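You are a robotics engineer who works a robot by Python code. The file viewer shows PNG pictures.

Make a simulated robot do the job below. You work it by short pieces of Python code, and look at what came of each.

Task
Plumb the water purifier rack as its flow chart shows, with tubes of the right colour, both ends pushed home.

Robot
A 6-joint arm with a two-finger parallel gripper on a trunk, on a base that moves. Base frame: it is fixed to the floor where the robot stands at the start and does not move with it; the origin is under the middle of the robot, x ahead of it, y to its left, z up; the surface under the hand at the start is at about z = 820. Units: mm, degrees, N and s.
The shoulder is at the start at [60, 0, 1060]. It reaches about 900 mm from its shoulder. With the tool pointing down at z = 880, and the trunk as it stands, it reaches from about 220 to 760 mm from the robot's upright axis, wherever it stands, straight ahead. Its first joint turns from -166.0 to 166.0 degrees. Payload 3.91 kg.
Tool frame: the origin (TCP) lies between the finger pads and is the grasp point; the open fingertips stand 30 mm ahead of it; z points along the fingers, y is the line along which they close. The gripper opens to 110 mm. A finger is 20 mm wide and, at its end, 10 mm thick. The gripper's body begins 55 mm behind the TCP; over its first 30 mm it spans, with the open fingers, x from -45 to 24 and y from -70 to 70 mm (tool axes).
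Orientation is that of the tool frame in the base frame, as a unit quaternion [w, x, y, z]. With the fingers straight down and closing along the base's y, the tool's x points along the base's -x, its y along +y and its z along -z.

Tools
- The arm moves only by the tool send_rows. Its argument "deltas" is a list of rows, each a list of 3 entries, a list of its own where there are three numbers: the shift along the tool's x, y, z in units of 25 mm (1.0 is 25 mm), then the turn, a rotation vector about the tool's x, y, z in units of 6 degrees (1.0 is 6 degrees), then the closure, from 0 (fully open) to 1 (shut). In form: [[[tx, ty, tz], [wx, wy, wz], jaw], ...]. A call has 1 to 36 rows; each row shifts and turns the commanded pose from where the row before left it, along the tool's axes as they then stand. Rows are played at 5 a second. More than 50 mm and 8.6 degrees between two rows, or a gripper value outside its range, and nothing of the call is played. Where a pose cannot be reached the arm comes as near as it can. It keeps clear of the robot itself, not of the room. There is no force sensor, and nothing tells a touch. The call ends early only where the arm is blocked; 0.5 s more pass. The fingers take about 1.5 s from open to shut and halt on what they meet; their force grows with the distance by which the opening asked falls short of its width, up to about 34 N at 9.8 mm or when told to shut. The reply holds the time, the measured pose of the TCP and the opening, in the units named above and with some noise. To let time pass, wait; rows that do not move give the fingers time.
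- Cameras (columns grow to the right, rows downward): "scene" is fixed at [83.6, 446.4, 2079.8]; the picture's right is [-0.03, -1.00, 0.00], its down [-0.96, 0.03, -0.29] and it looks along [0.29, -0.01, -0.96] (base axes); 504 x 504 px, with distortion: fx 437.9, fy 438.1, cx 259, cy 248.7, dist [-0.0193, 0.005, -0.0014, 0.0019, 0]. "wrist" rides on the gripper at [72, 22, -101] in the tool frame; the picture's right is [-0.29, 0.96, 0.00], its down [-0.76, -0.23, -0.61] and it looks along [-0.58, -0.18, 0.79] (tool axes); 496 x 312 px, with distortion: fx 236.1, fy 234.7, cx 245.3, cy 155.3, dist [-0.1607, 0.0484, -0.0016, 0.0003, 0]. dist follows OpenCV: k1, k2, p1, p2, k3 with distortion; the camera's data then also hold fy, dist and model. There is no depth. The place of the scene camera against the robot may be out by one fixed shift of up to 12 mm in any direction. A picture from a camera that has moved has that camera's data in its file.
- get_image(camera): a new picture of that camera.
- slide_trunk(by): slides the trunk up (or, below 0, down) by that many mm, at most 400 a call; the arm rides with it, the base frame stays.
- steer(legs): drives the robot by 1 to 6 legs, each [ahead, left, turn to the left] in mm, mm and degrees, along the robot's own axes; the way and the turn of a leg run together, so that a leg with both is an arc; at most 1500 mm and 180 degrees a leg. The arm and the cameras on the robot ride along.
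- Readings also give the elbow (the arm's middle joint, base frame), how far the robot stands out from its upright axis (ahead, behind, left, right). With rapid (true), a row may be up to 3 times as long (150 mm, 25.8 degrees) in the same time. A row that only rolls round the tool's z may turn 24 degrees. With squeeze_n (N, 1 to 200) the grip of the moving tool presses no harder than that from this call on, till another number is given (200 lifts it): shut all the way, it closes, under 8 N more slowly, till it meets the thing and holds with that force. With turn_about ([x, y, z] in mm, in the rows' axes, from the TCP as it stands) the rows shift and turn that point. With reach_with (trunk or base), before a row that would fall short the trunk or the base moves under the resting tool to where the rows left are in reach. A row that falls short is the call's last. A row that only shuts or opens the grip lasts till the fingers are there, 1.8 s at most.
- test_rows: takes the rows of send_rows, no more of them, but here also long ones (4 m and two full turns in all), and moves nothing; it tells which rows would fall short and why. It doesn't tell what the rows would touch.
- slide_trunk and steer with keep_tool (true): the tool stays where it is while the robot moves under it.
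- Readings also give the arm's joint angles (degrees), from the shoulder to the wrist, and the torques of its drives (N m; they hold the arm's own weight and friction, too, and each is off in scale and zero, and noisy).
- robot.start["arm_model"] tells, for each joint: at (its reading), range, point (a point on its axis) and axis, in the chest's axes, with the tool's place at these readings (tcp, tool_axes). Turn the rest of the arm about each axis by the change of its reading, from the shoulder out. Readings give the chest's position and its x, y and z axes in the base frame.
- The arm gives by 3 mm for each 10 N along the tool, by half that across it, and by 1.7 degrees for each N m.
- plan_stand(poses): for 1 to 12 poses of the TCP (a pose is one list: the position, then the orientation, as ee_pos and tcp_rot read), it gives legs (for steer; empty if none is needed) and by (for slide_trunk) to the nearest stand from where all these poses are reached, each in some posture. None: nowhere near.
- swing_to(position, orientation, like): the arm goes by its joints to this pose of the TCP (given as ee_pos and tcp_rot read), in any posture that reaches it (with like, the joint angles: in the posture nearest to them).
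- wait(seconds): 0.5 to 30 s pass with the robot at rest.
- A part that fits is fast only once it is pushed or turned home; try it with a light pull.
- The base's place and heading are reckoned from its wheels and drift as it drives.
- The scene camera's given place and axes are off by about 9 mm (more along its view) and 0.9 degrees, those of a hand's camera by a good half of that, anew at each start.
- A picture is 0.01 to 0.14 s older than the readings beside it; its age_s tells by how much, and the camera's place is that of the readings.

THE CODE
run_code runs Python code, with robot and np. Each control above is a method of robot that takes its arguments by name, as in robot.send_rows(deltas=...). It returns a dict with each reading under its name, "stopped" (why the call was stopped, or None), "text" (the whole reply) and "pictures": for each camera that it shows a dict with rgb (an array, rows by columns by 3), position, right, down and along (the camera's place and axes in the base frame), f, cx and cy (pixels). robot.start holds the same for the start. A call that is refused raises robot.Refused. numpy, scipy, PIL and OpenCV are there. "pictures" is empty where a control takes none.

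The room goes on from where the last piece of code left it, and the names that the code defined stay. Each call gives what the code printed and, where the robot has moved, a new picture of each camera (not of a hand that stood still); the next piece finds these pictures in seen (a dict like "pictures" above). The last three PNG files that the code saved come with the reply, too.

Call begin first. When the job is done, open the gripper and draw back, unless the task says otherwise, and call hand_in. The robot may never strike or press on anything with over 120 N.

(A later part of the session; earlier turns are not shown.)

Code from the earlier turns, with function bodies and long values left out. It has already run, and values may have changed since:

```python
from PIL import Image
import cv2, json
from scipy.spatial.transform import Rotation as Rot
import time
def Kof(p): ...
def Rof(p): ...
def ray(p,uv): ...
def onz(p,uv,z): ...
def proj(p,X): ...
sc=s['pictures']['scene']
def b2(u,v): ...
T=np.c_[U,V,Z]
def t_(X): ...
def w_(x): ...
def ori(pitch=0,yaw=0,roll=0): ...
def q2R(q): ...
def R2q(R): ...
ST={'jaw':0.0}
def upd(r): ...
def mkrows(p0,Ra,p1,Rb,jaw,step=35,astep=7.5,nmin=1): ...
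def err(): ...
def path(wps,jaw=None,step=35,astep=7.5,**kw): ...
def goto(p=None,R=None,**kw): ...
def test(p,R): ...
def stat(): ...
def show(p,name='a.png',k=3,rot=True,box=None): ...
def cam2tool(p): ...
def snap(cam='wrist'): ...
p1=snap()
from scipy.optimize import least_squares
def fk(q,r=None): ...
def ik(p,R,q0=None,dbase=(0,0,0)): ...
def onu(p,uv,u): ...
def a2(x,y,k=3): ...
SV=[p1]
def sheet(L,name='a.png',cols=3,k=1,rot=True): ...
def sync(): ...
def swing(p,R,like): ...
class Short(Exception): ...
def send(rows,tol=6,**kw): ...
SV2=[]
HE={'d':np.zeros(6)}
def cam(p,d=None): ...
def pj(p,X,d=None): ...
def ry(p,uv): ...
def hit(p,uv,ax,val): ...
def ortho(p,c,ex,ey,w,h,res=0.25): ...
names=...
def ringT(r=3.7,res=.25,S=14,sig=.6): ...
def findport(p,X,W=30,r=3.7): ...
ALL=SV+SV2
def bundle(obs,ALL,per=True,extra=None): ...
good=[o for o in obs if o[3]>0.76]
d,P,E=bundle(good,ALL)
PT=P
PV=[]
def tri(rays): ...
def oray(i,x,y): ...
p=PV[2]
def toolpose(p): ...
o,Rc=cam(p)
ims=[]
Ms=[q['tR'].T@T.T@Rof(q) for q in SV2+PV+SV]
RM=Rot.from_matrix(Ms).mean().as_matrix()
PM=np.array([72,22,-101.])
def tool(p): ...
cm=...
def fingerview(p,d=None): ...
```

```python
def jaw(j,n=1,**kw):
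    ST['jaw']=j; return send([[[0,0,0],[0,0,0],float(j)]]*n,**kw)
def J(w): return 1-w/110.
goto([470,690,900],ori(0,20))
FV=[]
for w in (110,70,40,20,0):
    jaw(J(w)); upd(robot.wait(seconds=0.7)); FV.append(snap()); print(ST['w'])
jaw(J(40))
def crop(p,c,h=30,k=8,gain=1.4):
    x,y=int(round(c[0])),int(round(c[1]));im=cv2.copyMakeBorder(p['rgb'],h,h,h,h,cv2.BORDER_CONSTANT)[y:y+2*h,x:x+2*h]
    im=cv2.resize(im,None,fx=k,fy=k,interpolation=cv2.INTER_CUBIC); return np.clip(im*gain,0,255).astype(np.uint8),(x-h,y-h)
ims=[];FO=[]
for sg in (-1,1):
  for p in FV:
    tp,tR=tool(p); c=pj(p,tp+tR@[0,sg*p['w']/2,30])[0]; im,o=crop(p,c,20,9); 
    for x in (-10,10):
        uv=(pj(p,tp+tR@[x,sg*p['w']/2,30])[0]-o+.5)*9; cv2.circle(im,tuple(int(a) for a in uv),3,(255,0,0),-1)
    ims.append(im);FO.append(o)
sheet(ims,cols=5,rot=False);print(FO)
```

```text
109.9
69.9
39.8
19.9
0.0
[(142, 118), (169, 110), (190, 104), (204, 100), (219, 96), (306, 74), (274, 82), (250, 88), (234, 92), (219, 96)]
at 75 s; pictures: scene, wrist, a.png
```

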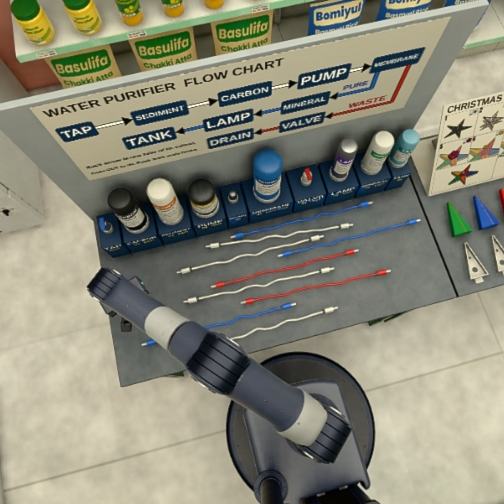

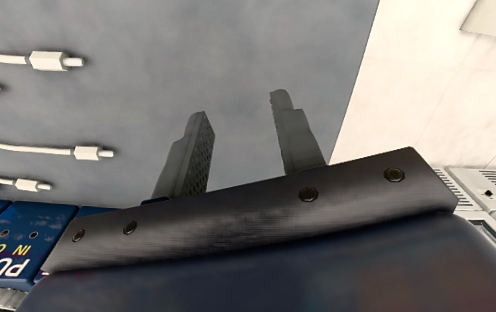

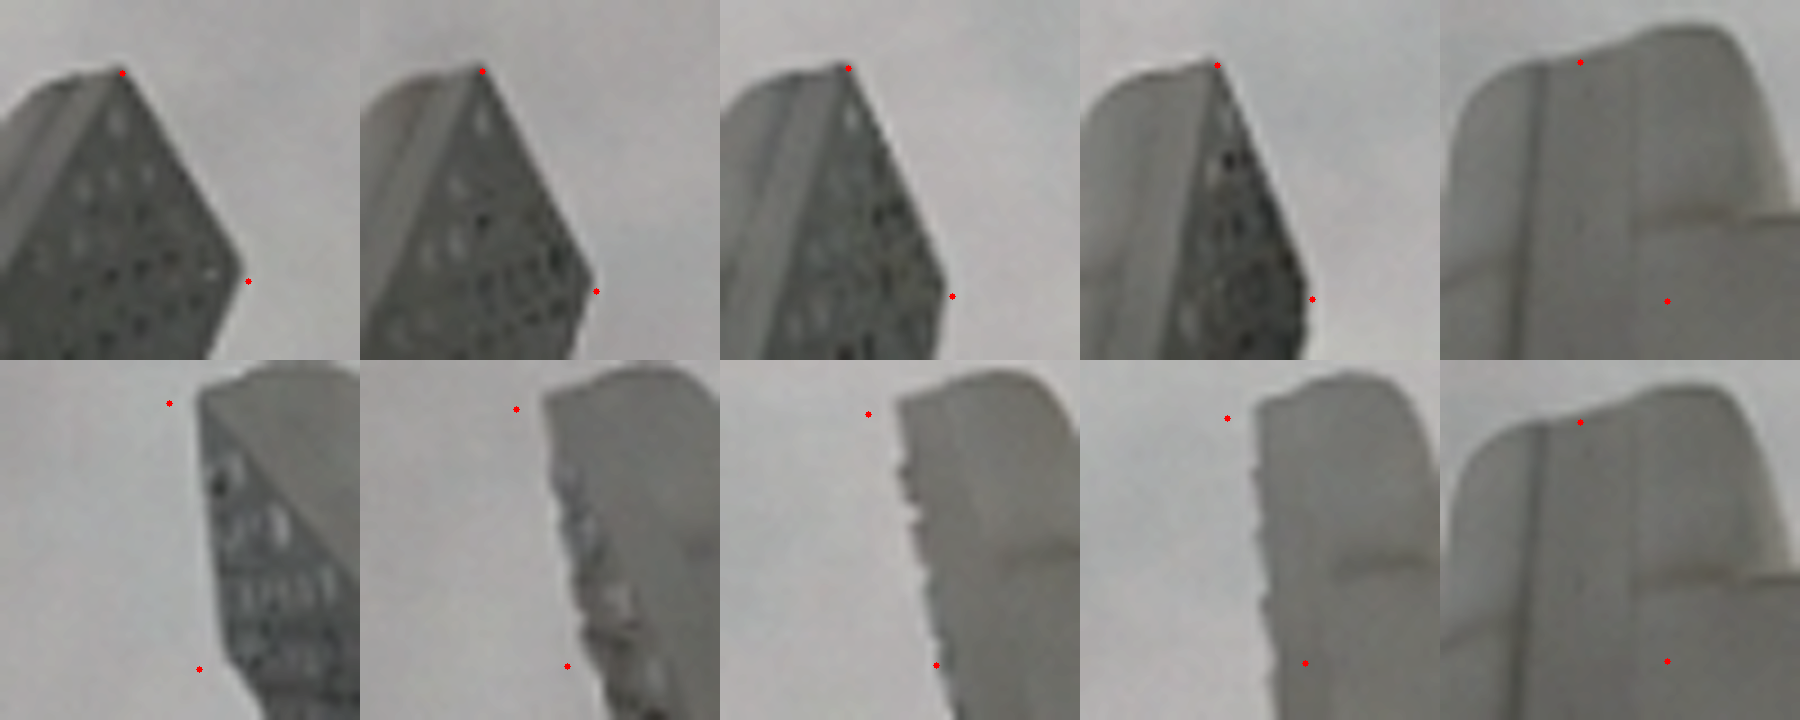

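```python
fc=[(0,-1,1,123,66),(0,-1,-1,246,267),(1,-1,1,123,63),(1,-1,-1,236,277),(2,-1,1,128,60),(2,-1,-1,229,283),(3,-1,1,137,57),(3,-1,-1,231,287),(0,1,1,197,31),(0,1,-1,223,294),(1,1,1,181,37),(2,1,1,175,41),(3,1,1,172,46)]
fobs=[(i,sg,sx,np.array(FO[i+(5 if sg>0 else 0)])+np.array([x,y])/9-.5) for i,sg,sx,x,y in fc]
corn=dict(topFarFront=[(0,299,134),(1,952,153),(2,315,548),(3,963,548)],topNearFront=[(0,303,199),(1,952,207),(2,315,603),(3,963,616)],sideNearFront=[(0,327,260),(1,978,249),(2,337,647),(3,963,671)],topFarBack=[(0,503,137),(1,1156,153),(3,1159,548)],topNearBack=[(0,503,203),(1,1151,207),(3,1157,616)],sideNearBack=[(0,520,261),(1,1171,250),(3,1152,671)])
cobs=[]
for k,(n,L) in enumerate(corn.items()):
    for i,x,y in L:
        o,dd=oray(i,x,y); cobs.append((k,len(ALL)+i,pj(PV[i],o+dd*100)[0]))
C0=np.array([tri([oray(*l) for l in L])[0] for L in corn.values()])
ALL2=ALL+PV
pobs=list(good)
for i,p in enumerate(PV):
    for n in names:
        if np.linalg.norm(cam(p)[0]-PT[n])>250: continue
        f=findport(p,PT[n])
        if f and f[1]>0.8: pobs.append((len(ALL)+i,n,f[0],f[1]))
print(len(pobs)-len(good))
def bundle2(sE=.25,useF=True):
    ids=list(range(len(ALL2))); v0=np.array([PT[n][1] for n in names])
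    by={i:[o for o in pobs if o[0]==i] for i in ids}
    def unpack(x):
        d=x[:6];u0,us,z0,zs=x[6:10];v=x[10:28]
        P={n:np.array([u0+us*(v[k]-290)/1000,v[k],z0+zs*(v[k]-290)/1000]) for k,n in enumerate(names)}
        return d,P,x[28:31],x[31:49].reshape(-1,3),x[49:].reshape(-1,6)
    def f(x):
        d,P,F,C,E=unpack(x);res=[]
        for i in ids:
            if by[i]: res.append(((pj(ALL2[i],[P[o[1]] for o in by[i]],d+E[i])-np.array([o[2] for o in by[i]]))/0.2).ravel())
        for k,i,uv in cobs: res.append((pj(ALL2[i],C[k],d+E[i])[0]-uv)/.5)
        for i,sg,sx,uv in fobs:
            p=FV[i];tp,tR=tool(p); res.append((pj(p,tp+tR@[sx*F[0],sg*(p['w']/2+F[1]),F[2]],d)[0]-uv)/(.4 if useF else 400))
        res+= [(F-[10,.5,30])/[.5,.6,.3],d[:3]/4,d[3:]/0.6,(E/np.array([sE,sE,sE,.08,.08,.08])).ravel()]
        return np.concatenate(res)
    x0=np.r_[HE['d'],635,-5,869,0,v0,10,.5,30,C0.ravel(),np.zeros(6*len(ids))]
    o=least_squares(f,x0,loss='soft_l1',f_scale=1.5)
    d,P,F,C,E=unpack(o.x); cov=np.linalg.pinv(o.jac.T@o.jac)
    print('cost',o.cost,'d',d,'sd',np.sqrt(np.diag(cov))[:10],'line',o.x[6:10],'F',F,'E sd',E.std(0)); print(C); print(E[-4:])
    return d,P,C
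d3,P3,C3=bundle2(.25); d4,P4,C4=bundle2(.7)
```

```text
4
cost 95.27018373044832 d [ 2.09  3.4   1.57 -0.92  0.38  0.12] sd [0.15 0.28 0.28 0.09 0.05 0.03 0.22 0.75 0.31 0.59] line [635.69  -4.7  869.82  -0.13] F [ 9.76  0.9  30.22] E sd [0.18 0.26 0.28 0.09 0.08 0.04]
[[545.88 554.01 832.36]
 [539.25 554.58 830.73]
 [534.55 554.3  825.83]
 [546.23 529.73 831.34]
 [539.14 530.24 830.19]
 [534.49 529.97 825.68]]
[[-0.17 -0.13  0.02  0.04 -0.06 -0.02]
 [ 0.16 -0.1  -0.44 -0.    0.05 -0.01]
 [ 0.35 -0.19 -0.06  0.05  0.06  0.03]
 [ 0.13  0.6   0.08 -0.19 -0.    0.05]]
cost 48.59486011964003 d [ 2.02  3.47  1.65 -0.92  0.38  0.11] sd [0.19 0.28 0.42 0.08 0.06 0.05 0.37 1.17 0.39 0.92] line [635.84  -4.86 869.81  -0.15] F [ 9.75  0.87 30.07] E sd [0.44 0.57 0.46 0.02 0.03 0.03]
[[545.49 553.71 832.74]
 [538.86 554.26 831.11]
 [534.2  553.98 826.23]
 [545.96 529.51 831.6 ]
 [538.86 530.   830.48]
 [534.22 529.72 825.99]]
[[-0.37 -0.45  0.02  0.02 -0.02 -0.01]
 [ 0.56 -0.16 -1.08 -0.    0.03 -0.01]
 [ 0.87 -0.61 -0.21  0.02  0.02  0.01]
 [ 0.06  0.94  0.01 -0.03 -0.01  0.01]]
at 75 s; pictures: none, as the robot has not moved
```

```python
HE['d']=(d3+d4)/2; PT={n:(P3[n]+P4[n])/2 for n in names}
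for n in names: print(n,PT[n])
def circ(p,a,b,vc):
    o,dd=ry(p,[a,b]); an=np.arctan2(dd[:,1],dd[:,0]); m=an.mean(); L=(vc-o[1])/np.sin(m); R_=L*np.sin(abs(an[0]-an[1])/2)
    return o[0]+L*np.cos(m),R_, o[2]+L*dd[:,2].mean()/np.hypot(*dd.mean(0)[:2])
print('memb cyl',circ(p1,a2(680,405),a2(838,372),PT['MEM_W'][1]),'collar',circ(p1,a2(688,470),a2(860,440),PT['MEM_W'][1]))
vs=(PT['SED_I'][1]+PT['SED_O'][1])/2
print('sed cyl',circ(p1,a2(22,540),a2(200,540),vs),'collar',circ(p1,a2(45,630),a2(228,590),vs))
print(hit(p1,a2(645,530),0,635.7),hit(p1,a2(700,768),0,635.7))
sc2=seen['scene']
def sortho(p,z,c=(560,290),w=1100,h=600,res=.7):
    xs=(np.arange(int(w/res))-w/res/2)*res;ys=(np.arange(int(h/res))-h/res/2)*res
    X=np.stack(np.broadcast_arrays(c[0]-ys[:,None],c[1]-xs[None,:],z),-1).reshape(-1,3)
    uv=proj(p,w_(X)).reshape(len(ys),len(xs),2).astype(np.float32)
    return cv2.remap(p['rgb'],uv[...,0],uv[...,1],cv2.INTER_CUBIC)
Image.fromarray(sortho(sc,918)).save('a.png')
```

```text
TAP_O [633.72 717.94 869.75]
CAR_I [634.02 654.72 869.76]
CAR_O [634.2  618.76 869.77]
SED_I [634.5  555.54 869.78]
SED_O [634.67 519.56 869.78]
PUM_I [634.97 456.52 869.79]
PUM_O [635.14 420.44 869.8 ]
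DRA_I [635.45 357.52 869.81]
MEM_I [635.75 294.57 869.81]
MEM_W [635.92 258.62 869.82]
MEM_P [636.09 222.56 869.82]
VAL_I [636.39 159.73 869.83]
VAL_O [636.56 123.7  869.84]
LAM_I [636.86  60.74 869.85]
LAM_O [637.03  24.92 869.85]
MIN_I [637.34 -38.2  869.86]
MIN_O [637.51 -74.24 869.87]
TAN_I [ 637.81 -137.36  869.88]
memb cyl (np.float64(686.0368873407842), np.float64(35.81337190280122), np.float64(960.7578739584912)) collar (np.float64(686.5265762012273), np.float64(38.845148590246666), np.float64(930.0821765388262))
sed cyl (np.float64(679.0662059105202), np.float64(28.674788337246397), np.float64(959.4680869291426)) collar (np.float64(683.4276965892018), np.float64(32.109664794449316), np.float64(928.8977906367708))
[635.7  322.26 916.41] [635.7  324.04 822.32]
at 75 s; pictures: a.png
```

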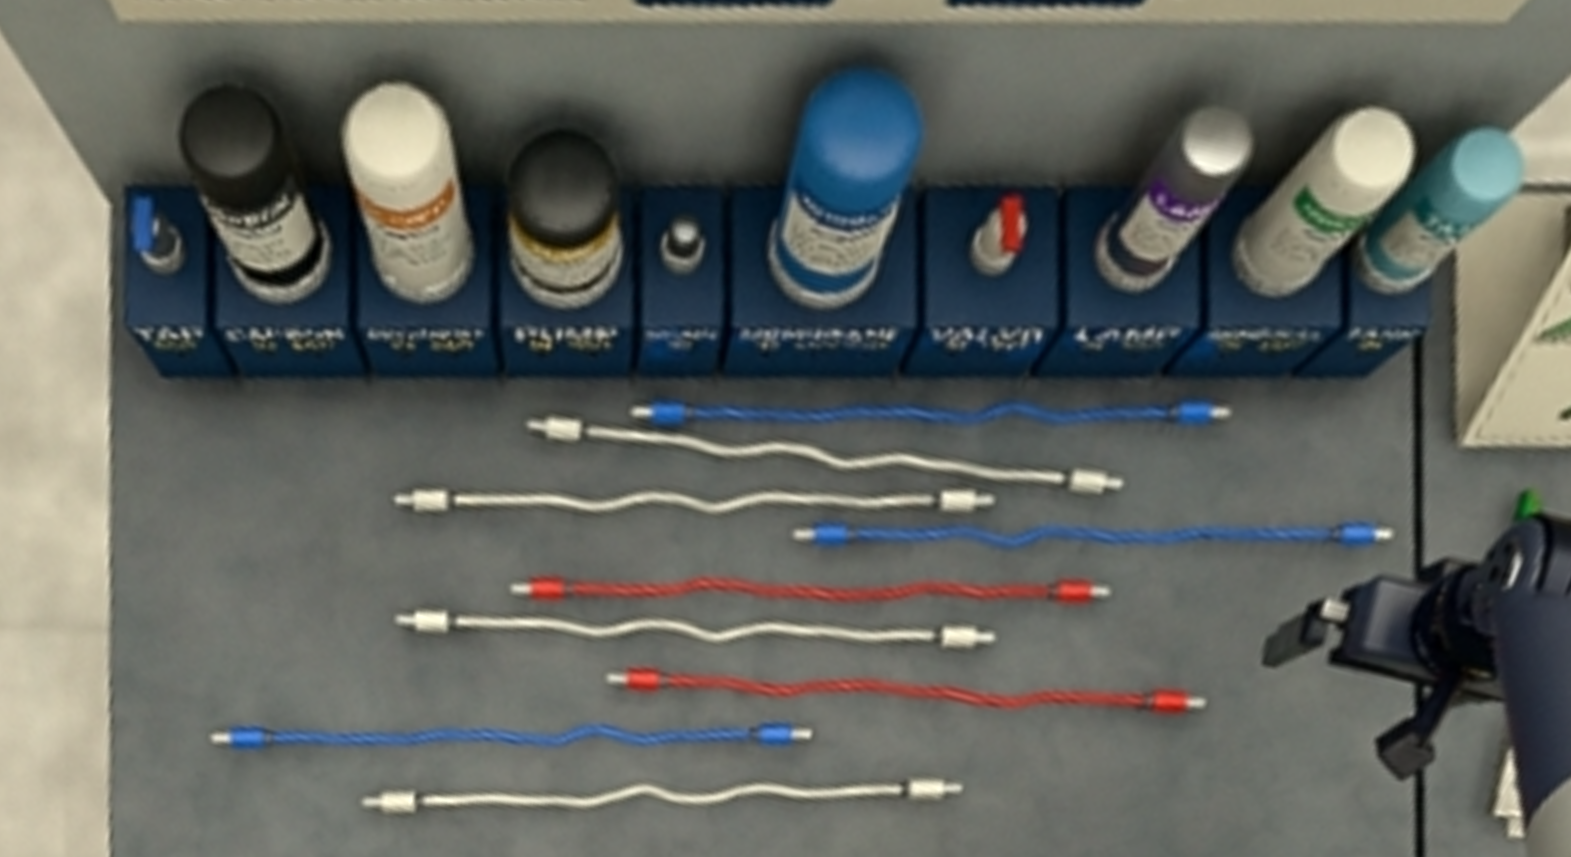

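```python
from scipy.optimize import minimize
HL=24.2;HR=6.93;SL=15.3;SR=3.17
def ring(a,r,n,ph=0):
    t=np.radians(ph)+np.arange(n)*2*np.pi/n; return np.c_[np.full(n,a),r*np.cos(t),r*np.sin(t)]
def parts(roll=0):
    return dict(hex=np.r_[ring(0,HR,6,roll),ring(-HL,HR,6,roll)],stem=np.r_[ring(0,SR,16),ring(SL-2.8,SR,16),ring(SL-1,2.3,16),ring(SL,.9,16)],boot=np.r_[ring(-HL,4.5,16),ring(-HL-5.5,4.5,16)])
def pR(yaw,pit=0): return Rot.from_euler('ZY',[yaw,-pit],degrees=True).as_matrix()
def fg(rgb,col):
    a=rgb.astype(np.float32); mx=a.max(2); mn=a.min(2)
    return mx,mn,a
def drawplug(p,F,R,roll,o,k,im,c=(0,255,0)):
    for n,Pn in parts(roll).items():
        uv=(pj(p,F+Pn@R.T)-o+.5)*k-.5
        cv2.polylines(im,[np.round(cv2.convexHull(uv.astype(np.float32))*16).astype(np.int32)],True,c,1,cv2.LINE_AA,4)
def fitplug(p,F0,yaw0,col,free='',search=True,z0=826.,pit0=0,roll0=0):
    F0=np.array([F0[0],F0[1],z0],float)
    c=pj(p,F0-pR(yaw0)[:,0]*5)[0]; dist=np.linalg.norm(cam(p)[0]-F0); h=int(236/dist*42); k=3
    im,o=crop(p,c,h,k,1.0); o=np.array(o); a=im.astype(np.float32)
    valid=(a.sum(2)>0).astype(np.float32)
    g=a.mean(2); bg=np.median(g[(g>60)&(a.max(2)-a.min(2)<25)]); hi=max(np.percentile(g,99.5),bg+50)
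    Wm=np.clip((g-bg-.12*(hi-bg))/(.45*(hi-bg)),0,1)
    if col=='W': Hm=Wm
    elif col=='B': Hm=np.clip((a[...,2]-a[...,0]-15)/70,0,1)*np.clip((a[...,2]-85)/40,0,1)
    else: Hm=np.clip((a[...,0]-a[...,2]-15)/80,0,1)
    Am=np.maximum(Wm,Hm)
    def un(x):
        d=dict(z=z0,p=pit0,r=roll0); 
        for i,ch in enumerate(free): d[ch]=d[ch]+x[3+i]*(1 if ch=='z' else 4)
        return np.array([F0[0]+x[0],F0[1]+x[1],d['z']]),yaw0+x[2]*3,d['p'],d['r']
    def rend(x):
        F,yw,pt,rl=un(x);R=pR(yw,pt);out={}
        for n,Pn in parts(rl).items():
            uv=(pj(p,F+Pn@R.T)-o+.5)*k-.5; m=np.zeros(g.shape,np.uint8)
            cv2.fillConvexPoly(m,np.round(cv2.convexHull(uv.astype(np.float32))*16).astype(np.int32),255,cv2.LINE_AA,4); out[n]=m.astype(np.float32)/255
        return out
    def cost(x,Hm,Am):
        m=rend(x); hx=m['hex']*(1-m['boot']); st=m['stem']*(1-m['hex']); bt=m['boot']*(1-m['hex'])
        return -((hx*(2*Hm-1)*valid).sum()+(st*(2*(Wm if col!='W' else Am)-1)*valid).sum()+.5*(bt*(1-2*Am)*valid).sum())/(k*236/dist)**2
    n=3+len(free); best=np.zeros(n)
    if search:
        L=[]
        for dx in range(-12,13,4):
            for dy in range(-12,13,4):
                for da in (-4,0,4):
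                    x=np.zeros(n);x[:3]=dx,dy,da; L.append((cost(x,Hm,Am),tuple(x)))
        best=np.array(min(L)[1])
    for sc_ in (2,.7):
        r=minimize(cost,best,args=(Hm,Am),method='Nelder-Mead',options=dict(initial_simplex=np.r_[[best],best+np.eye(n)*sc_],xatol=.03,fatol=.05,maxfev=400)); best=r.x
    F,yw,pt,rl=un(best)
    im2,o2=crop(p,c,h,6,1.0); drawplug(p,F,pR(yw,pt),rl,np.array(o2),6,im2)
    return dict(F=F,yaw=yw,pit=pt,roll=rl,score=-r.fun,im=im2)
PITCH=15;GA=14
def grasp_pose(F,yaw,pitch=PITCH,ga=GA,low=820.7):
    R=ori(pitch,yaw); G=np.array(F,float)-pR(yaw)[:,0]*ga
    tipz=low+10*np.sin(np.radians(pitch)); s_=30-(G[2]-tipz)/np.cos(np.radians(pitch))
    return G-R[:,2]*s_,R
def hover(F,yaw,up=32,w=30):
    Pp,R=grasp_pose([F[0],F[1],826],yaw); hp=Pp+[0,0,up]
    zt=max(ST['cp'][2],925)
    path([([*ST['cp'][:2],zt],),([*hp[:2],zt],R),(hp,R,25)],jaw=J(w)); upd(robot.wait(seconds=0.5)); return snap()
p=hover([541,554],90); stat()
t0=time.time(); f=fitplug(p,[541,554],90,'W'); print({k:v for k,v in f.items() if k!='im'},time.time()-t0)
f2=fitplug(PV[3],[541,554],90,'W'); print({k:v for k,v in f2.items() if k!='im'})
sheet([f['im'],f2['im']],cols=2)
```

```text
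p [540.55 532.15 881.5 ] err [-0.45 -0.81 -2.77] [-0.36  0.08 -0.12] w 30.3 J [-19.3, 45.9, 0.0, 68.1, 15.9, 61.8, -77.0] t 78.9
{'F': array([541.61, 555.18, 826.  ]), 'yaw': np.float64(89.77458990325675), 'pit': 0, 'roll': 0, 'score': np.float64(330.3964807755)} 1.022456169128418
{'F': array([540.77, 553.62, 826.  ]), 'yaw': np.float64(89.46918812587113), 'pit': 0, 'roll': 0, 'score': np.float64(443.7592768066113)}
at 79 s; pictures: scene, wrist, a.png
```

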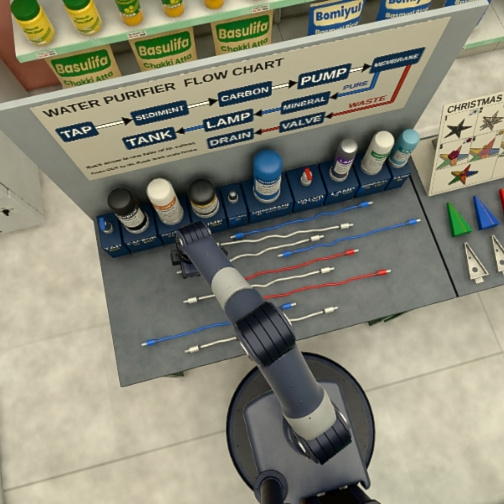

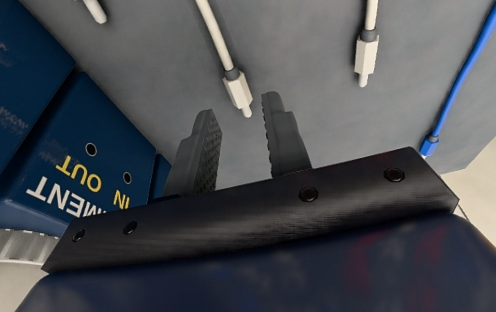

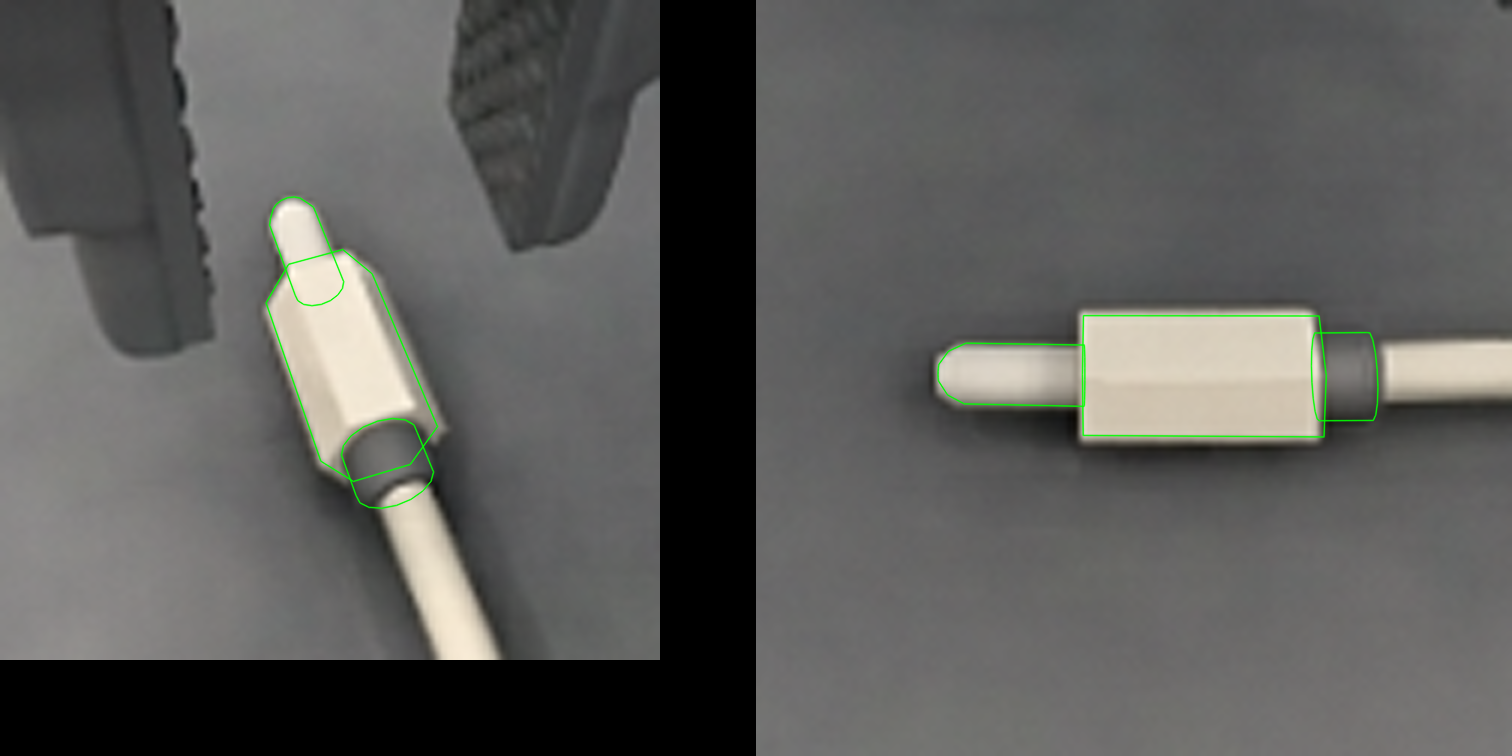

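```python
HR=7.45
def meas():
    p=snap(); a,b=tool(p); return (a+ST['p'])/2,p
def descend(F,yaw,w=28,low=820.9,pitch=PITCH,ga=GA):
    Pp,R=grasp_pose(F,yaw,pitch,ga,low)
    goto(Pp+[0,0,8],R,jaw=J(w),step=15); upd(robot.wait(seconds=.5)); m,p=meas()
    e=m-(Pp+[0,0,8]); print('err above',e)
    goto(Pp-e*.7,R,step=5); upd(robot.wait(seconds=.5)); m,p=meas(); print('err at',m-Pp,'torq',ST['r']['joint torques']); return p
f=fitplug(p,[541,554],90,'W',z0=826.5); print(f['F'],f['yaw'],ST['r']['joint torques'])
pa=descend(f['F'],f['yaw'])
jaw(1.0); upd(robot.wait(seconds=.5)); stat(); pb=snap()
sheet([crop(q,(235,125),70,5,1.1)[0] for q in (pa,pb)],cols=2)
```

```text
[541.61 554.83 826.5 ] 90.42944979688772 [0.51, -16.81, -0.05, -5.85, 0.17, 0.08, -0.24]
err above [ 0.21  0.35 -0.62]
err at [-0.69 -0.22  0.22] torq [0.18, -17.95, 0.15, -5.67, 0.14, 0.06, -0.21]
p [540.28 533.24 853.4 ] err [-1.33 -0.39  0.5 ] [-0.25  0.23  0.05] w 13.6 J [-19.5, 48.5, 0.0, 69.3, 16.4, 58.3, -78.4] t 82.9
at 83 s; pictures: scene, wrist, a.png
```

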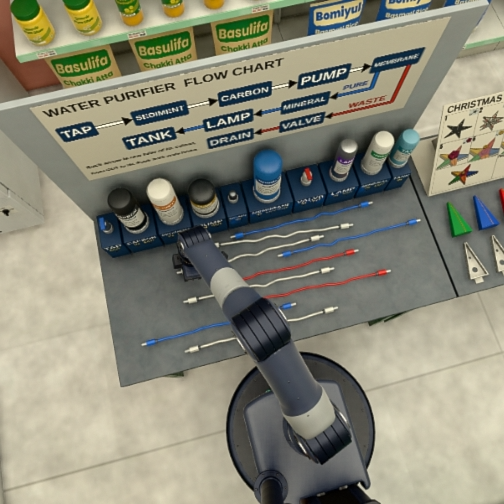

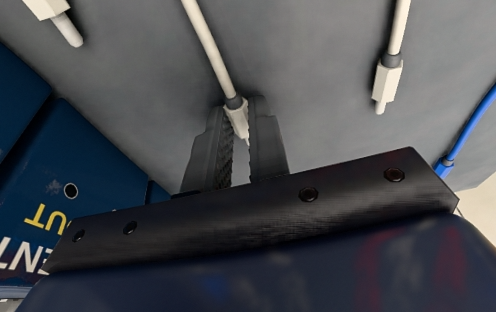

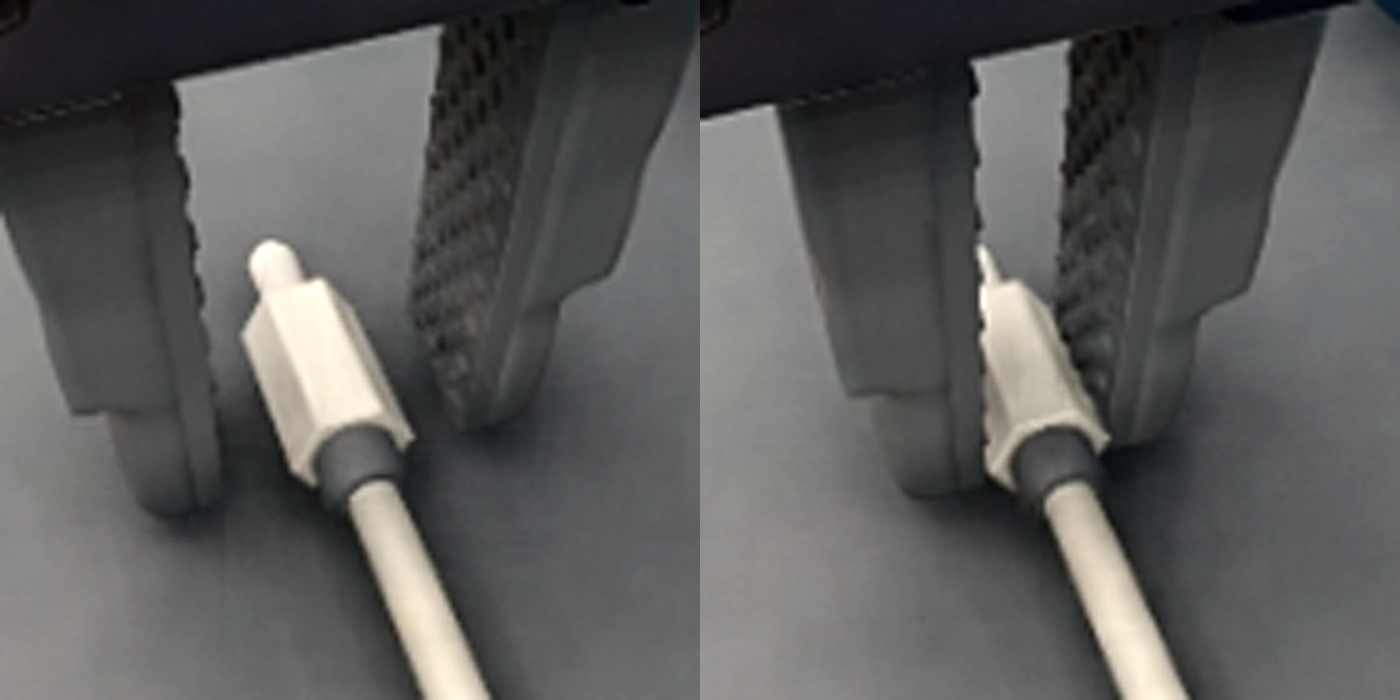

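```python
fa=fitplug(pa,f['F'],f['yaw'],'W',z0=826.5,search=False); print(fa['F'],fa['yaw'])
tp,tR=tool(pa); HF=tR.T@(fa['F']-tp); HA=tR.T@pR(fa['yaw'])[:,0]; print(HF,HA)
HF[1]=0;HA[1]=0
NY=np.degrees(0.0048)
def port_pose(n,gap,HF,pitch=PITCH,off=(0,0,0)):
    # gap: from the sleeve's front face to the rack's front
    R=ori(pitch,NY); ax=pR(NY)[:,0]
    return PT[n]+np.array(off)-ax*gap-R@HF,R
goto(ST['cp']+[0,0,50],step=15); pc=snap()
Pp,R=port_pose('TAP_O',50,HF)
path([([550,640,Pp[2]+5],ori(15,60),20),(Pp,R,15)]); upd(robot.wait(seconds=.5)); stat(); pd=snap()
sheet([crop(q,(235,125),70,5,1.1)[0] for q in (pc,pd)],cols=2)
```

```text
[541.5  553.87 826.5 ] 90.36901409280814
[-12.62  -0.29  29.79] [-0.97 -0.    0.26]
p [564.84 717.51 893.7 ] err [ 1.01 -0.1  -1.57] [0.01 0.08 0.03] w 13.6 J [-40.9, 61.1, 0.0, 37.7, -10.4, 70.0, 43.9] t 88.6
at 90 s; pictures: scene, wrist, a.png
```

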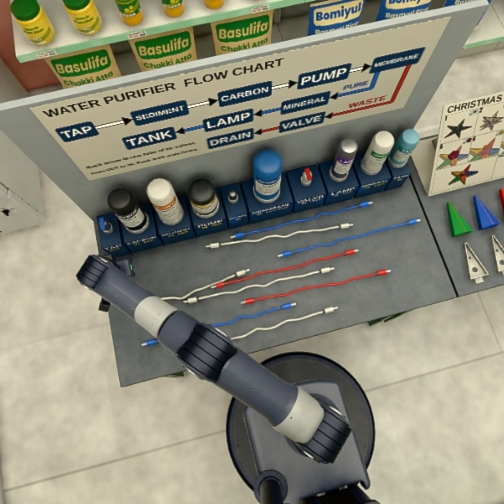

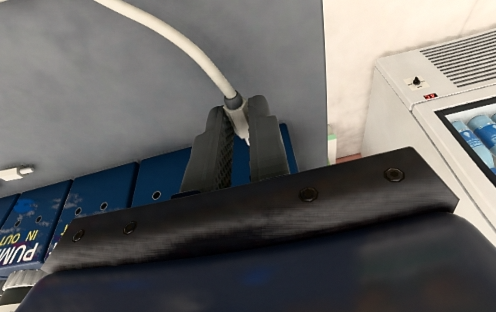

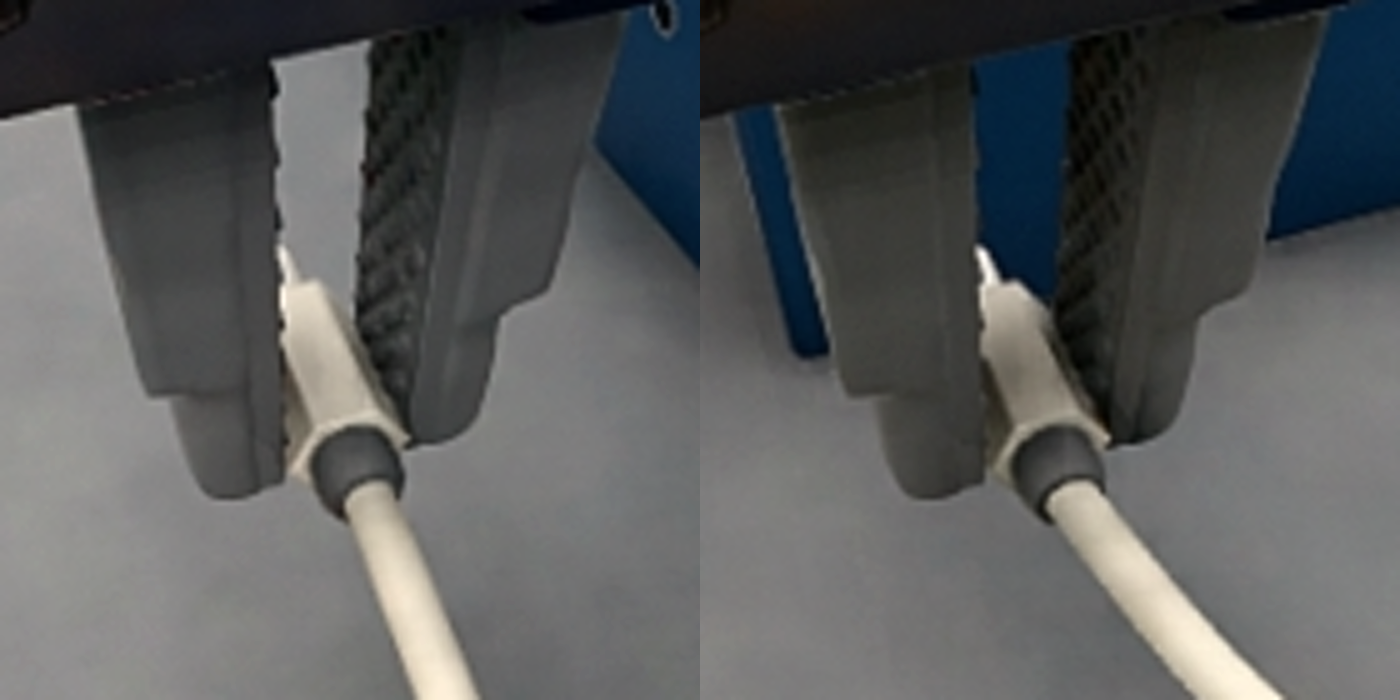

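```python
def locate(p,verbose=True,maxd=230,skip=()):
    # refine the camera place with the ports in view; returns tool position
    L=[]
    for n in names:
        if n in skip or n in DONE or np.linalg.norm(cam(p)[0]-PT[n])>maxd: continue
        fp=findport(p,PT[n],W=22)
        if fp and fp[1]>0.78: L.append((n,fp[0],fp[1],fp[2]-PT[n]))
    tp,tR=tool(p); m=(tp+p['tp'])/2
    if verbose: print([(l[0],round(l[2],2),l[3][1:].round(1).tolist()) for l in L],'cam-read',tp-p['tp'])
    def f(x):
        res=[(tp+x-m)/.5]
        for n,uv,_,_ in L: res.append((pj(p,PT[n]-x)[0]-uv)/.35)
        return np.concatenate(res)
    x=least_squares(f,np.zeros(3)).x
    return tp+x,tR,len(L)
DONE=set()
def state(n,HF,HA,verbose=True):
    upd(robot.wait(seconds=.5)); p=snap(); tp,tR,k=locate(p,verbose)
    Rn=pR(NY); tip=Rn.T@(tp+tR@(HF+HA*SL)-PT[n]); ax=Rn.T@tR@HA
    if verbose: print('  tip rel',tip,'axis',np.degrees(ax[1:]),'w',ST['w'],'tq',ST['r']['joint torques'])
    return tip,p
def view(p,n,HF,HA,h=45,k=7):
    im,o=crop(p,(240,128),h,k,1.2); o=np.array(o); tp,tR=tool(p)
    a=tR@HA; y=tR[:,1]; Rp=np.c_[a,y,np.cross(a,y)]
    drawplug(p,tp+tR@HF,Rp,0,o,k,im)
    if n:
        uv=(pj(p,PT[n]+ring(0,3.7,24))-o+.5)*k-.5; cv2.polylines(im,[np.round(uv*16).astype(np.int32)],True,(255,0,0),1,cv2.LINE_AA,4)
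    return im
Pp,R=port_pose('TAP_O',20,HF); goto(Pp,R,step=10)
tip,pe=state('TAP_O',HF,HA)
goto(ST['cp']-[0,tip[1],tip[2]]); tip,pf=state('TAP_O',HF,HA)
sheet([view(q,'TAP_O',HF,HA) for q in (pe,pf)],cols=2)
```

```text
[('CAR_I', 0.89, [1.8, 0.8]), ('CAR_O', 0.9, [2.0, 0.8])] cam-read [0.28 0.63 0.64]
  tip rel [-3.32  1.43 -1.71] axis [0.15 0.24] w 13.6 tq [0.17, -22.22, 0.35, -6.95, -0.25, -0.09, -0.19]
[('CAR_I', 0.88, [-1.8, -1.2]), ('CAR_O', 0.89, [-2.0, -1.5])] cam-read [-0.54 -0.28  0.05]
  tip rel [-2.34 -0.9  -0.49] axis [-0.03  0.25] w 13.6 tq [-0.16, -21.87, 0.02, -6.79, -0.24, -0.16, -0.16]
at 97 s; pictures: scene, wrist, a.png
```

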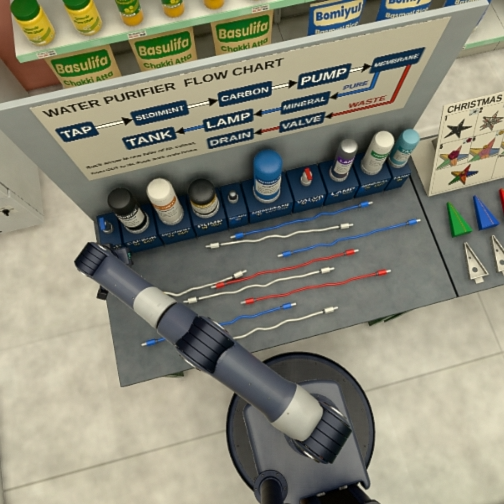

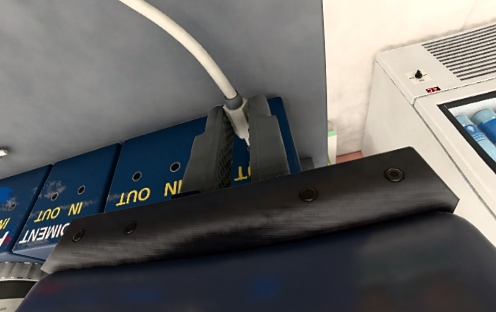

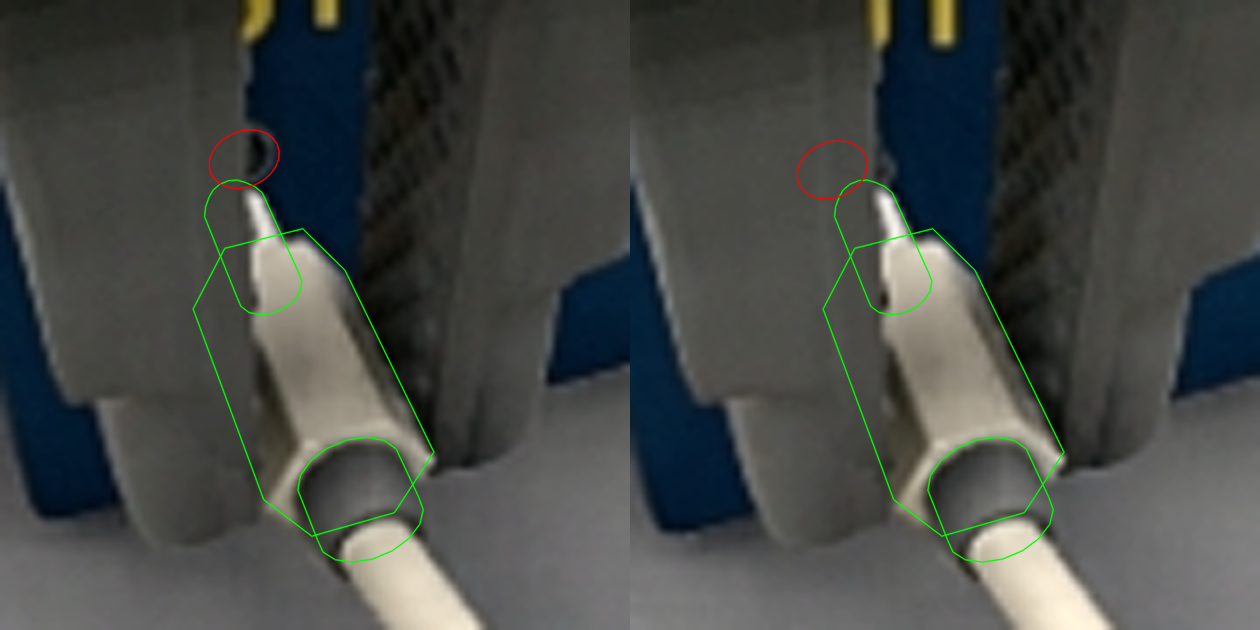

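```python
def probe(tag):
    upd(robot.wait(seconds=.5)); p=snap(); tp,tR=tool(p)
    L=[findport(p,PT[n],W=22) for n in ('CAR_I','CAR_O')]
    print(tag,'cmd',ST['cp'],'cam',tp,'read',p['tp'],'rot',np.degrees(Rot.from_matrix(tR@ST['cR'].T).as_rotvec()),'px',L[0][0],L[1][0],'app',(L[0][2]-PT['CAR_I'])[1:],ST['r']['joint angles'][0],ST['r']['robot x, y, heading'])
    return p
for q in (pe,pf):
    print(tool(q)[0],q['tp'],np.degrees(Rot.from_matrix(tool(q)[1]@ST['cR'].T).as_rotvec()),findport(q,PT['CAR_I'],W=22)[0])
for i in range(3): probe('rest')
goto(ST['cp']+[-3,0,0]); probe('u-3')
for dv in (2,2,-2,-2,-2,2):
    goto(ST['cp']+[0,dv,0]); probe('v%+d'%dv)
```

```text
[595.86 720.23 893.64] [595.58 719.6  893.  ] [ 0.02 -0.04  0.15] [172.79 169.01]
[595.11 716.02 894.35] [595.65 716.3  894.3 ] [ 0.04 -0.05 -0.03] [174.66 166.57]
rest cmd [593.83 716.32 896.98] cam [595.11 716.02 894.35] read [595.65 716.3  894.3 ] rot [ 0.04 -0.05 -0.03] px [174.66 166.57] [136.4  175.73] app [-1.75 -1.25] -39.1 [-88.9, 279.7, 13.5]
rest cmd [593.83 716.32 896.98] cam [595.12 716.02 894.46] read [595.65 716.3  894.3 ] rot [ 0.04 -0.06 -0.03] px [174.67 166.45] [136.37 175.87] app [-1.75 -1.25] -39.1 [-88.9, 279.7, 13.5]
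rest cmd [593.83 716.32 896.98] cam [595.12 716.02 894.46] read [595.65 716.3  894.3 ] rot [ 0.04 -0.06 -0.03] px [174.67 166.45] [136.36 175.88] app [-1.75 -1.25] -39.1 [-88.9, 279.7, 13.5]
u-3 cmd [590.83 716.32 896.98] cam [591.51 717.81 895.66] read [590.73 717.22 895.6 ] rot [ 0.01 -0.11  0.18] px [176.86 168.64] [139.09 177.43] app [0.25 0.  ] -39.3 [-88.9, 279.7, 13.5]
v+2 cmd [590.83 718.32 896.98] cam [590.6  717.9  895.41] read [592.3  718.71 895.7 ] rot [0.01 0.04 0.03] px [175.48 168.99] [137.95 178.03] app [-1.75 -1.25] -39.4 [-88.9, 279.7, 13.5]
v+2 cmd [590.83 720.32 896.98] cam [591.33 721.67 896.42] read [592.58 719.47 894.  ] rot [ 0.06 -0.1   0.04] px [173.16 169.59] [135.68 178.65] app [0.5 0.5] -39.5 [-88.9, 279.7, 13.5]
v-2 cmd [590.83 718.32 896.98] cam [593.27 718.96 895.51] read [592.94 719.28 895.3 ] rot [ 0.09 -0.1   0.13] px [174.39 168.88] [136.77 177.73] app [0.25 0.75] -39.4 [-88.9, 279.7, 13.5]
v-2 cmd [590.83 716.32 896.98] cam [592.17 717.3  895.69] read [592.06 716.3  896.2 ] rot [ 0.14 -0.04  0.12] px [177.36 167.98] [139.7  176.87] app [ 0.5  -0.25] -39.3 [-88.9, 279.7, 13.5]
v-2 cmd [590.83 714.32 896.98] cam [593.18 715.01 895.5 ] read [593.18 714.5  895.4 ] rot [-0.01 -0.07  0.11] px [179.58 167.66] [141.64 176.52] app [0.75 0.75] -39.1 [-88.9, 279.7, 13.5]
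v+2 cmd [590.83 716.32 896.98] cam [591.77 717.11 896.25] read [591.58 716.   896.5 ] rot [ 0.1  -0.07 -0.01] px [177.51 167.99] [139.79 176.94] app [0. 0.] -39.3 [-88.9, 279.7, 13.5]
at 109 s; pictures: scene, wrist
```

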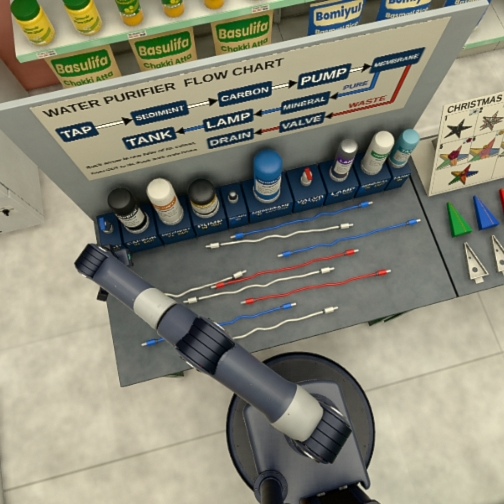

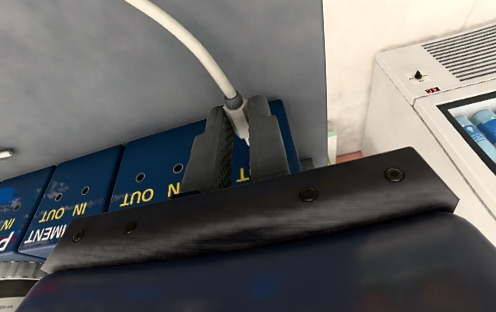

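```python
OFF=[]   # (commanded position, measured-commanded)
def look(wait=True):
    if wait: upd(robot.wait(seconds=.5))
    p=snap(); tp,tR=tool(p); p['cp']=ST['cp'].copy(); p['cR']=ST['cR'].copy(); p['tq']=np.array(ST['r']['joint torques']); p['q']=np.array(ST['r']['joint angles'])
    return p
def repose(p,tp,tR):
    q=dict(p); Rc=T@tR@RM; q['position']=w_(tp+tR@PM); q['right'],q['down'],q['along']=Rc.T; return q
def smooth(p,hist):
    # pose from the command plus the mean offset of the last looks (all in free air, close together)
    H=hist+[p]
    e=np.mean([(tool(h)[0]+h['tp'])/2-h['cp'] for h in H],0)
    rv=np.mean([Rot.from_matrix(M@h['cR'].T).as_rotvec() for h in H for M in (tool(h)[1],h['tR'])],0)
    return repose(p,p['cp']+e,Rot.from_rotvec(rv).as_matrix()@p['cR'])
def locate(p,verbose=True,maxd=230,sig=.45):
    L=[]
    for n in names:
        if n in DONE or np.linalg.norm(cam(p)[0]-PT[n])>maxd: continue
        fp=findport(p,PT[n],W=22)
        if fp and fp[1]>0.8: L.append((n,fp[0],fp[1],fp[2]-PT[n]))
    tp,tR=tool(p)
    if verbose: print('  ports',[(l[0],l[3][1:].round(1).tolist()) for l in L])
    def f(x):
        return np.concatenate([x/sig]+[(pj(p,PT[n]-x)[0]-uv)/.45 for n,uv,_,_ in L])
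    x=least_squares(f,np.zeros(3),loss='soft_l1').x
    return repose(p,tp+x,tR)
def tiprel(p,n,HF,HA):
    tp,tR=tool(p);Rn=pR(NY); return Rn.T@(tp+tR@(HF+HA*SL)-PT[n])
def jac(q,pt_tool):
    P0,Q0=fk(q); X0=P0+Q0@pt_tool; Jm=np.zeros((7,3))
    for i in range(7):
        dq=np.array(q,float);dq[i]+=.01;P1,Q1=fk(dq);Jm[i]=(P1+Q1@pt_tool-X0)/np.radians(.01)/1000
    return Jm
def force(tq0,pt):
    # force that the hand exerts, table axes
    q=ST['r']['joint angles'];Jm=jac(q,pt);wt=1/np.array([.5,1.2,1e3,.7,.12,.12,.08])
    return np.linalg.lstsq(Jm*wt[:,None],(np.array(ST['r']['joint torques'])-tq0)*wt,rcond=None)[0]
hist=[]
for dd in ([1,0,0],[1,0,0],[.5,0,0]):
    goto(ST['cp']+dd); p=look(); ps=locate(smooth(p,hist)); hist.append(p); print(tiprel(ps,'TAP_O',HF,HA),p['tq'])
tp,tR=tool(pa);HFa=tR.T@(fa['F']-tp);HAa=tR.T@pR(fa['yaw'])[:,0]
sheet([view(pa,None,HFa,HAa),view(ps,'TAP_O',HF,HA)],cols=2)
```

```text
ports [('CAR_I', [-0.2, -0.5]), ('CAR_O', [-0.2, -0.8])]
[-6.08 -0.5   0.91] [ -0.01 -22.16   0.18  -6.98  -0.26  -0.15  -0.23]
  ports [('CAR_I', [-1.0, -0.5]), ('CAR_O', [-1.0, -0.5])]
[-4.4   0.29  0.92] [  0.01 -22.1    0.16  -6.66  -0.23  -0.05  -0.21]
  ports [('CAR_I', [-0.5, 0.0]), ('CAR_O', [-0.5, 0.0])]
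[-4.19  0.2   0.83] [  0.21 -21.64   0.2   -6.71  -0.25  -0.05  -0.18]
at 112 s; pictures: scene, wrist, a.png
```

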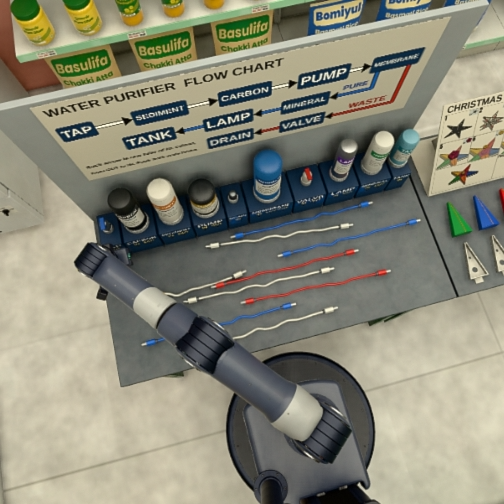

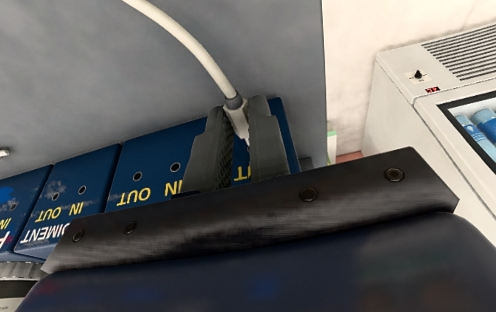

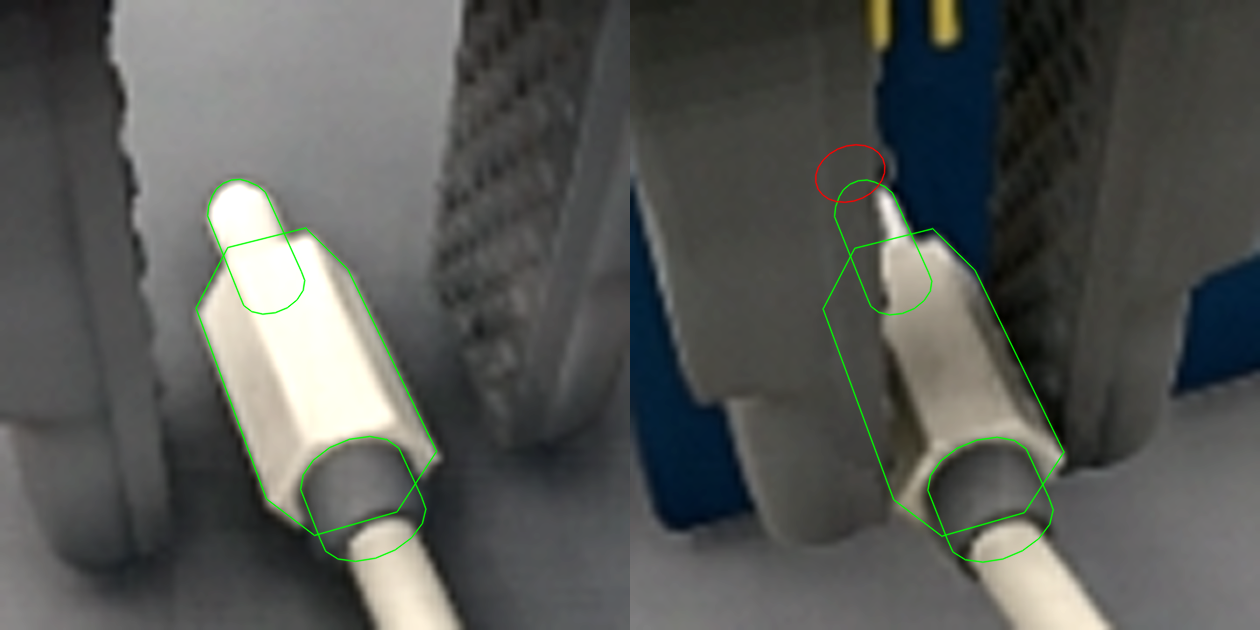

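```python
AX=pR(NY)[:,0]
goto(ST['cp']+[1.5,-.5,-.4]); p=look(); tq0=np.mean([h['tq'] for h in hist[1:]+[p]],0)
ims=[]
for i in range(10):
    goto(ST['cp']+AX*2); p=look(); ps=locate(smooth(p,[]),False); Fo=force(tq0,HF+HA*SL)
    print(i,'cmd',ST['cp'],'tip',tiprel(ps,'TAP_O',HF,HA),'F',Fo,'w',ST['w']); ims.append(view(ps,'TAP_O',HF,HA,k=4))
    if np.linalg.norm(Fo)>9: break
sheet(ims,cols=5)
```

```text
0 cmd [596.83 715.83 896.58] tip [-0.74 -1.23  0.98] F [ 0.34  0.23 -0.21] w 13.6
1 cmd [598.83 715.84 896.58] tip [ 1.62 -1.13  1.14] F [-0.19  0.07  0.14] w 13.6
2 cmd [600.83 715.85 896.58] tip [ 3.34 -1.07  1.15] F [0.01 0.15 0.62] w 13.6
3 cmd [602.83 715.86 896.58] tip [ 5.3  -0.84  0.13] F [ 1.71 -0.02  0.59] w 13.6
4 cmd [604.83 715.87 896.58] tip [ 5.95 -0.52  0.52] F [ 3.37 -0.24 -0.03] w 13.6
5 cmd [606.83 715.88 896.58] tip [ 7.8  -0.02  1.02] F [ 3.08 -1.41  0.24] w 13.6
6 cmd [608.83 715.89 896.58] tip [ 9.83 -0.62  0.24] F [ 3.66 -1.1   0.67] w 13.6
7 cmd [610.82 715.9  896.58] tip [10.59 -0.61  0.5 ] F [ 6.03 -0.99  0.13] w 13.6
8 cmd [612.82 715.91 896.58] tip [11.44 -0.52  0.37] F [ 9.18  0.52 -0.23] w 13.6
at 123 s; pictures: scene, wrist, a.png
```

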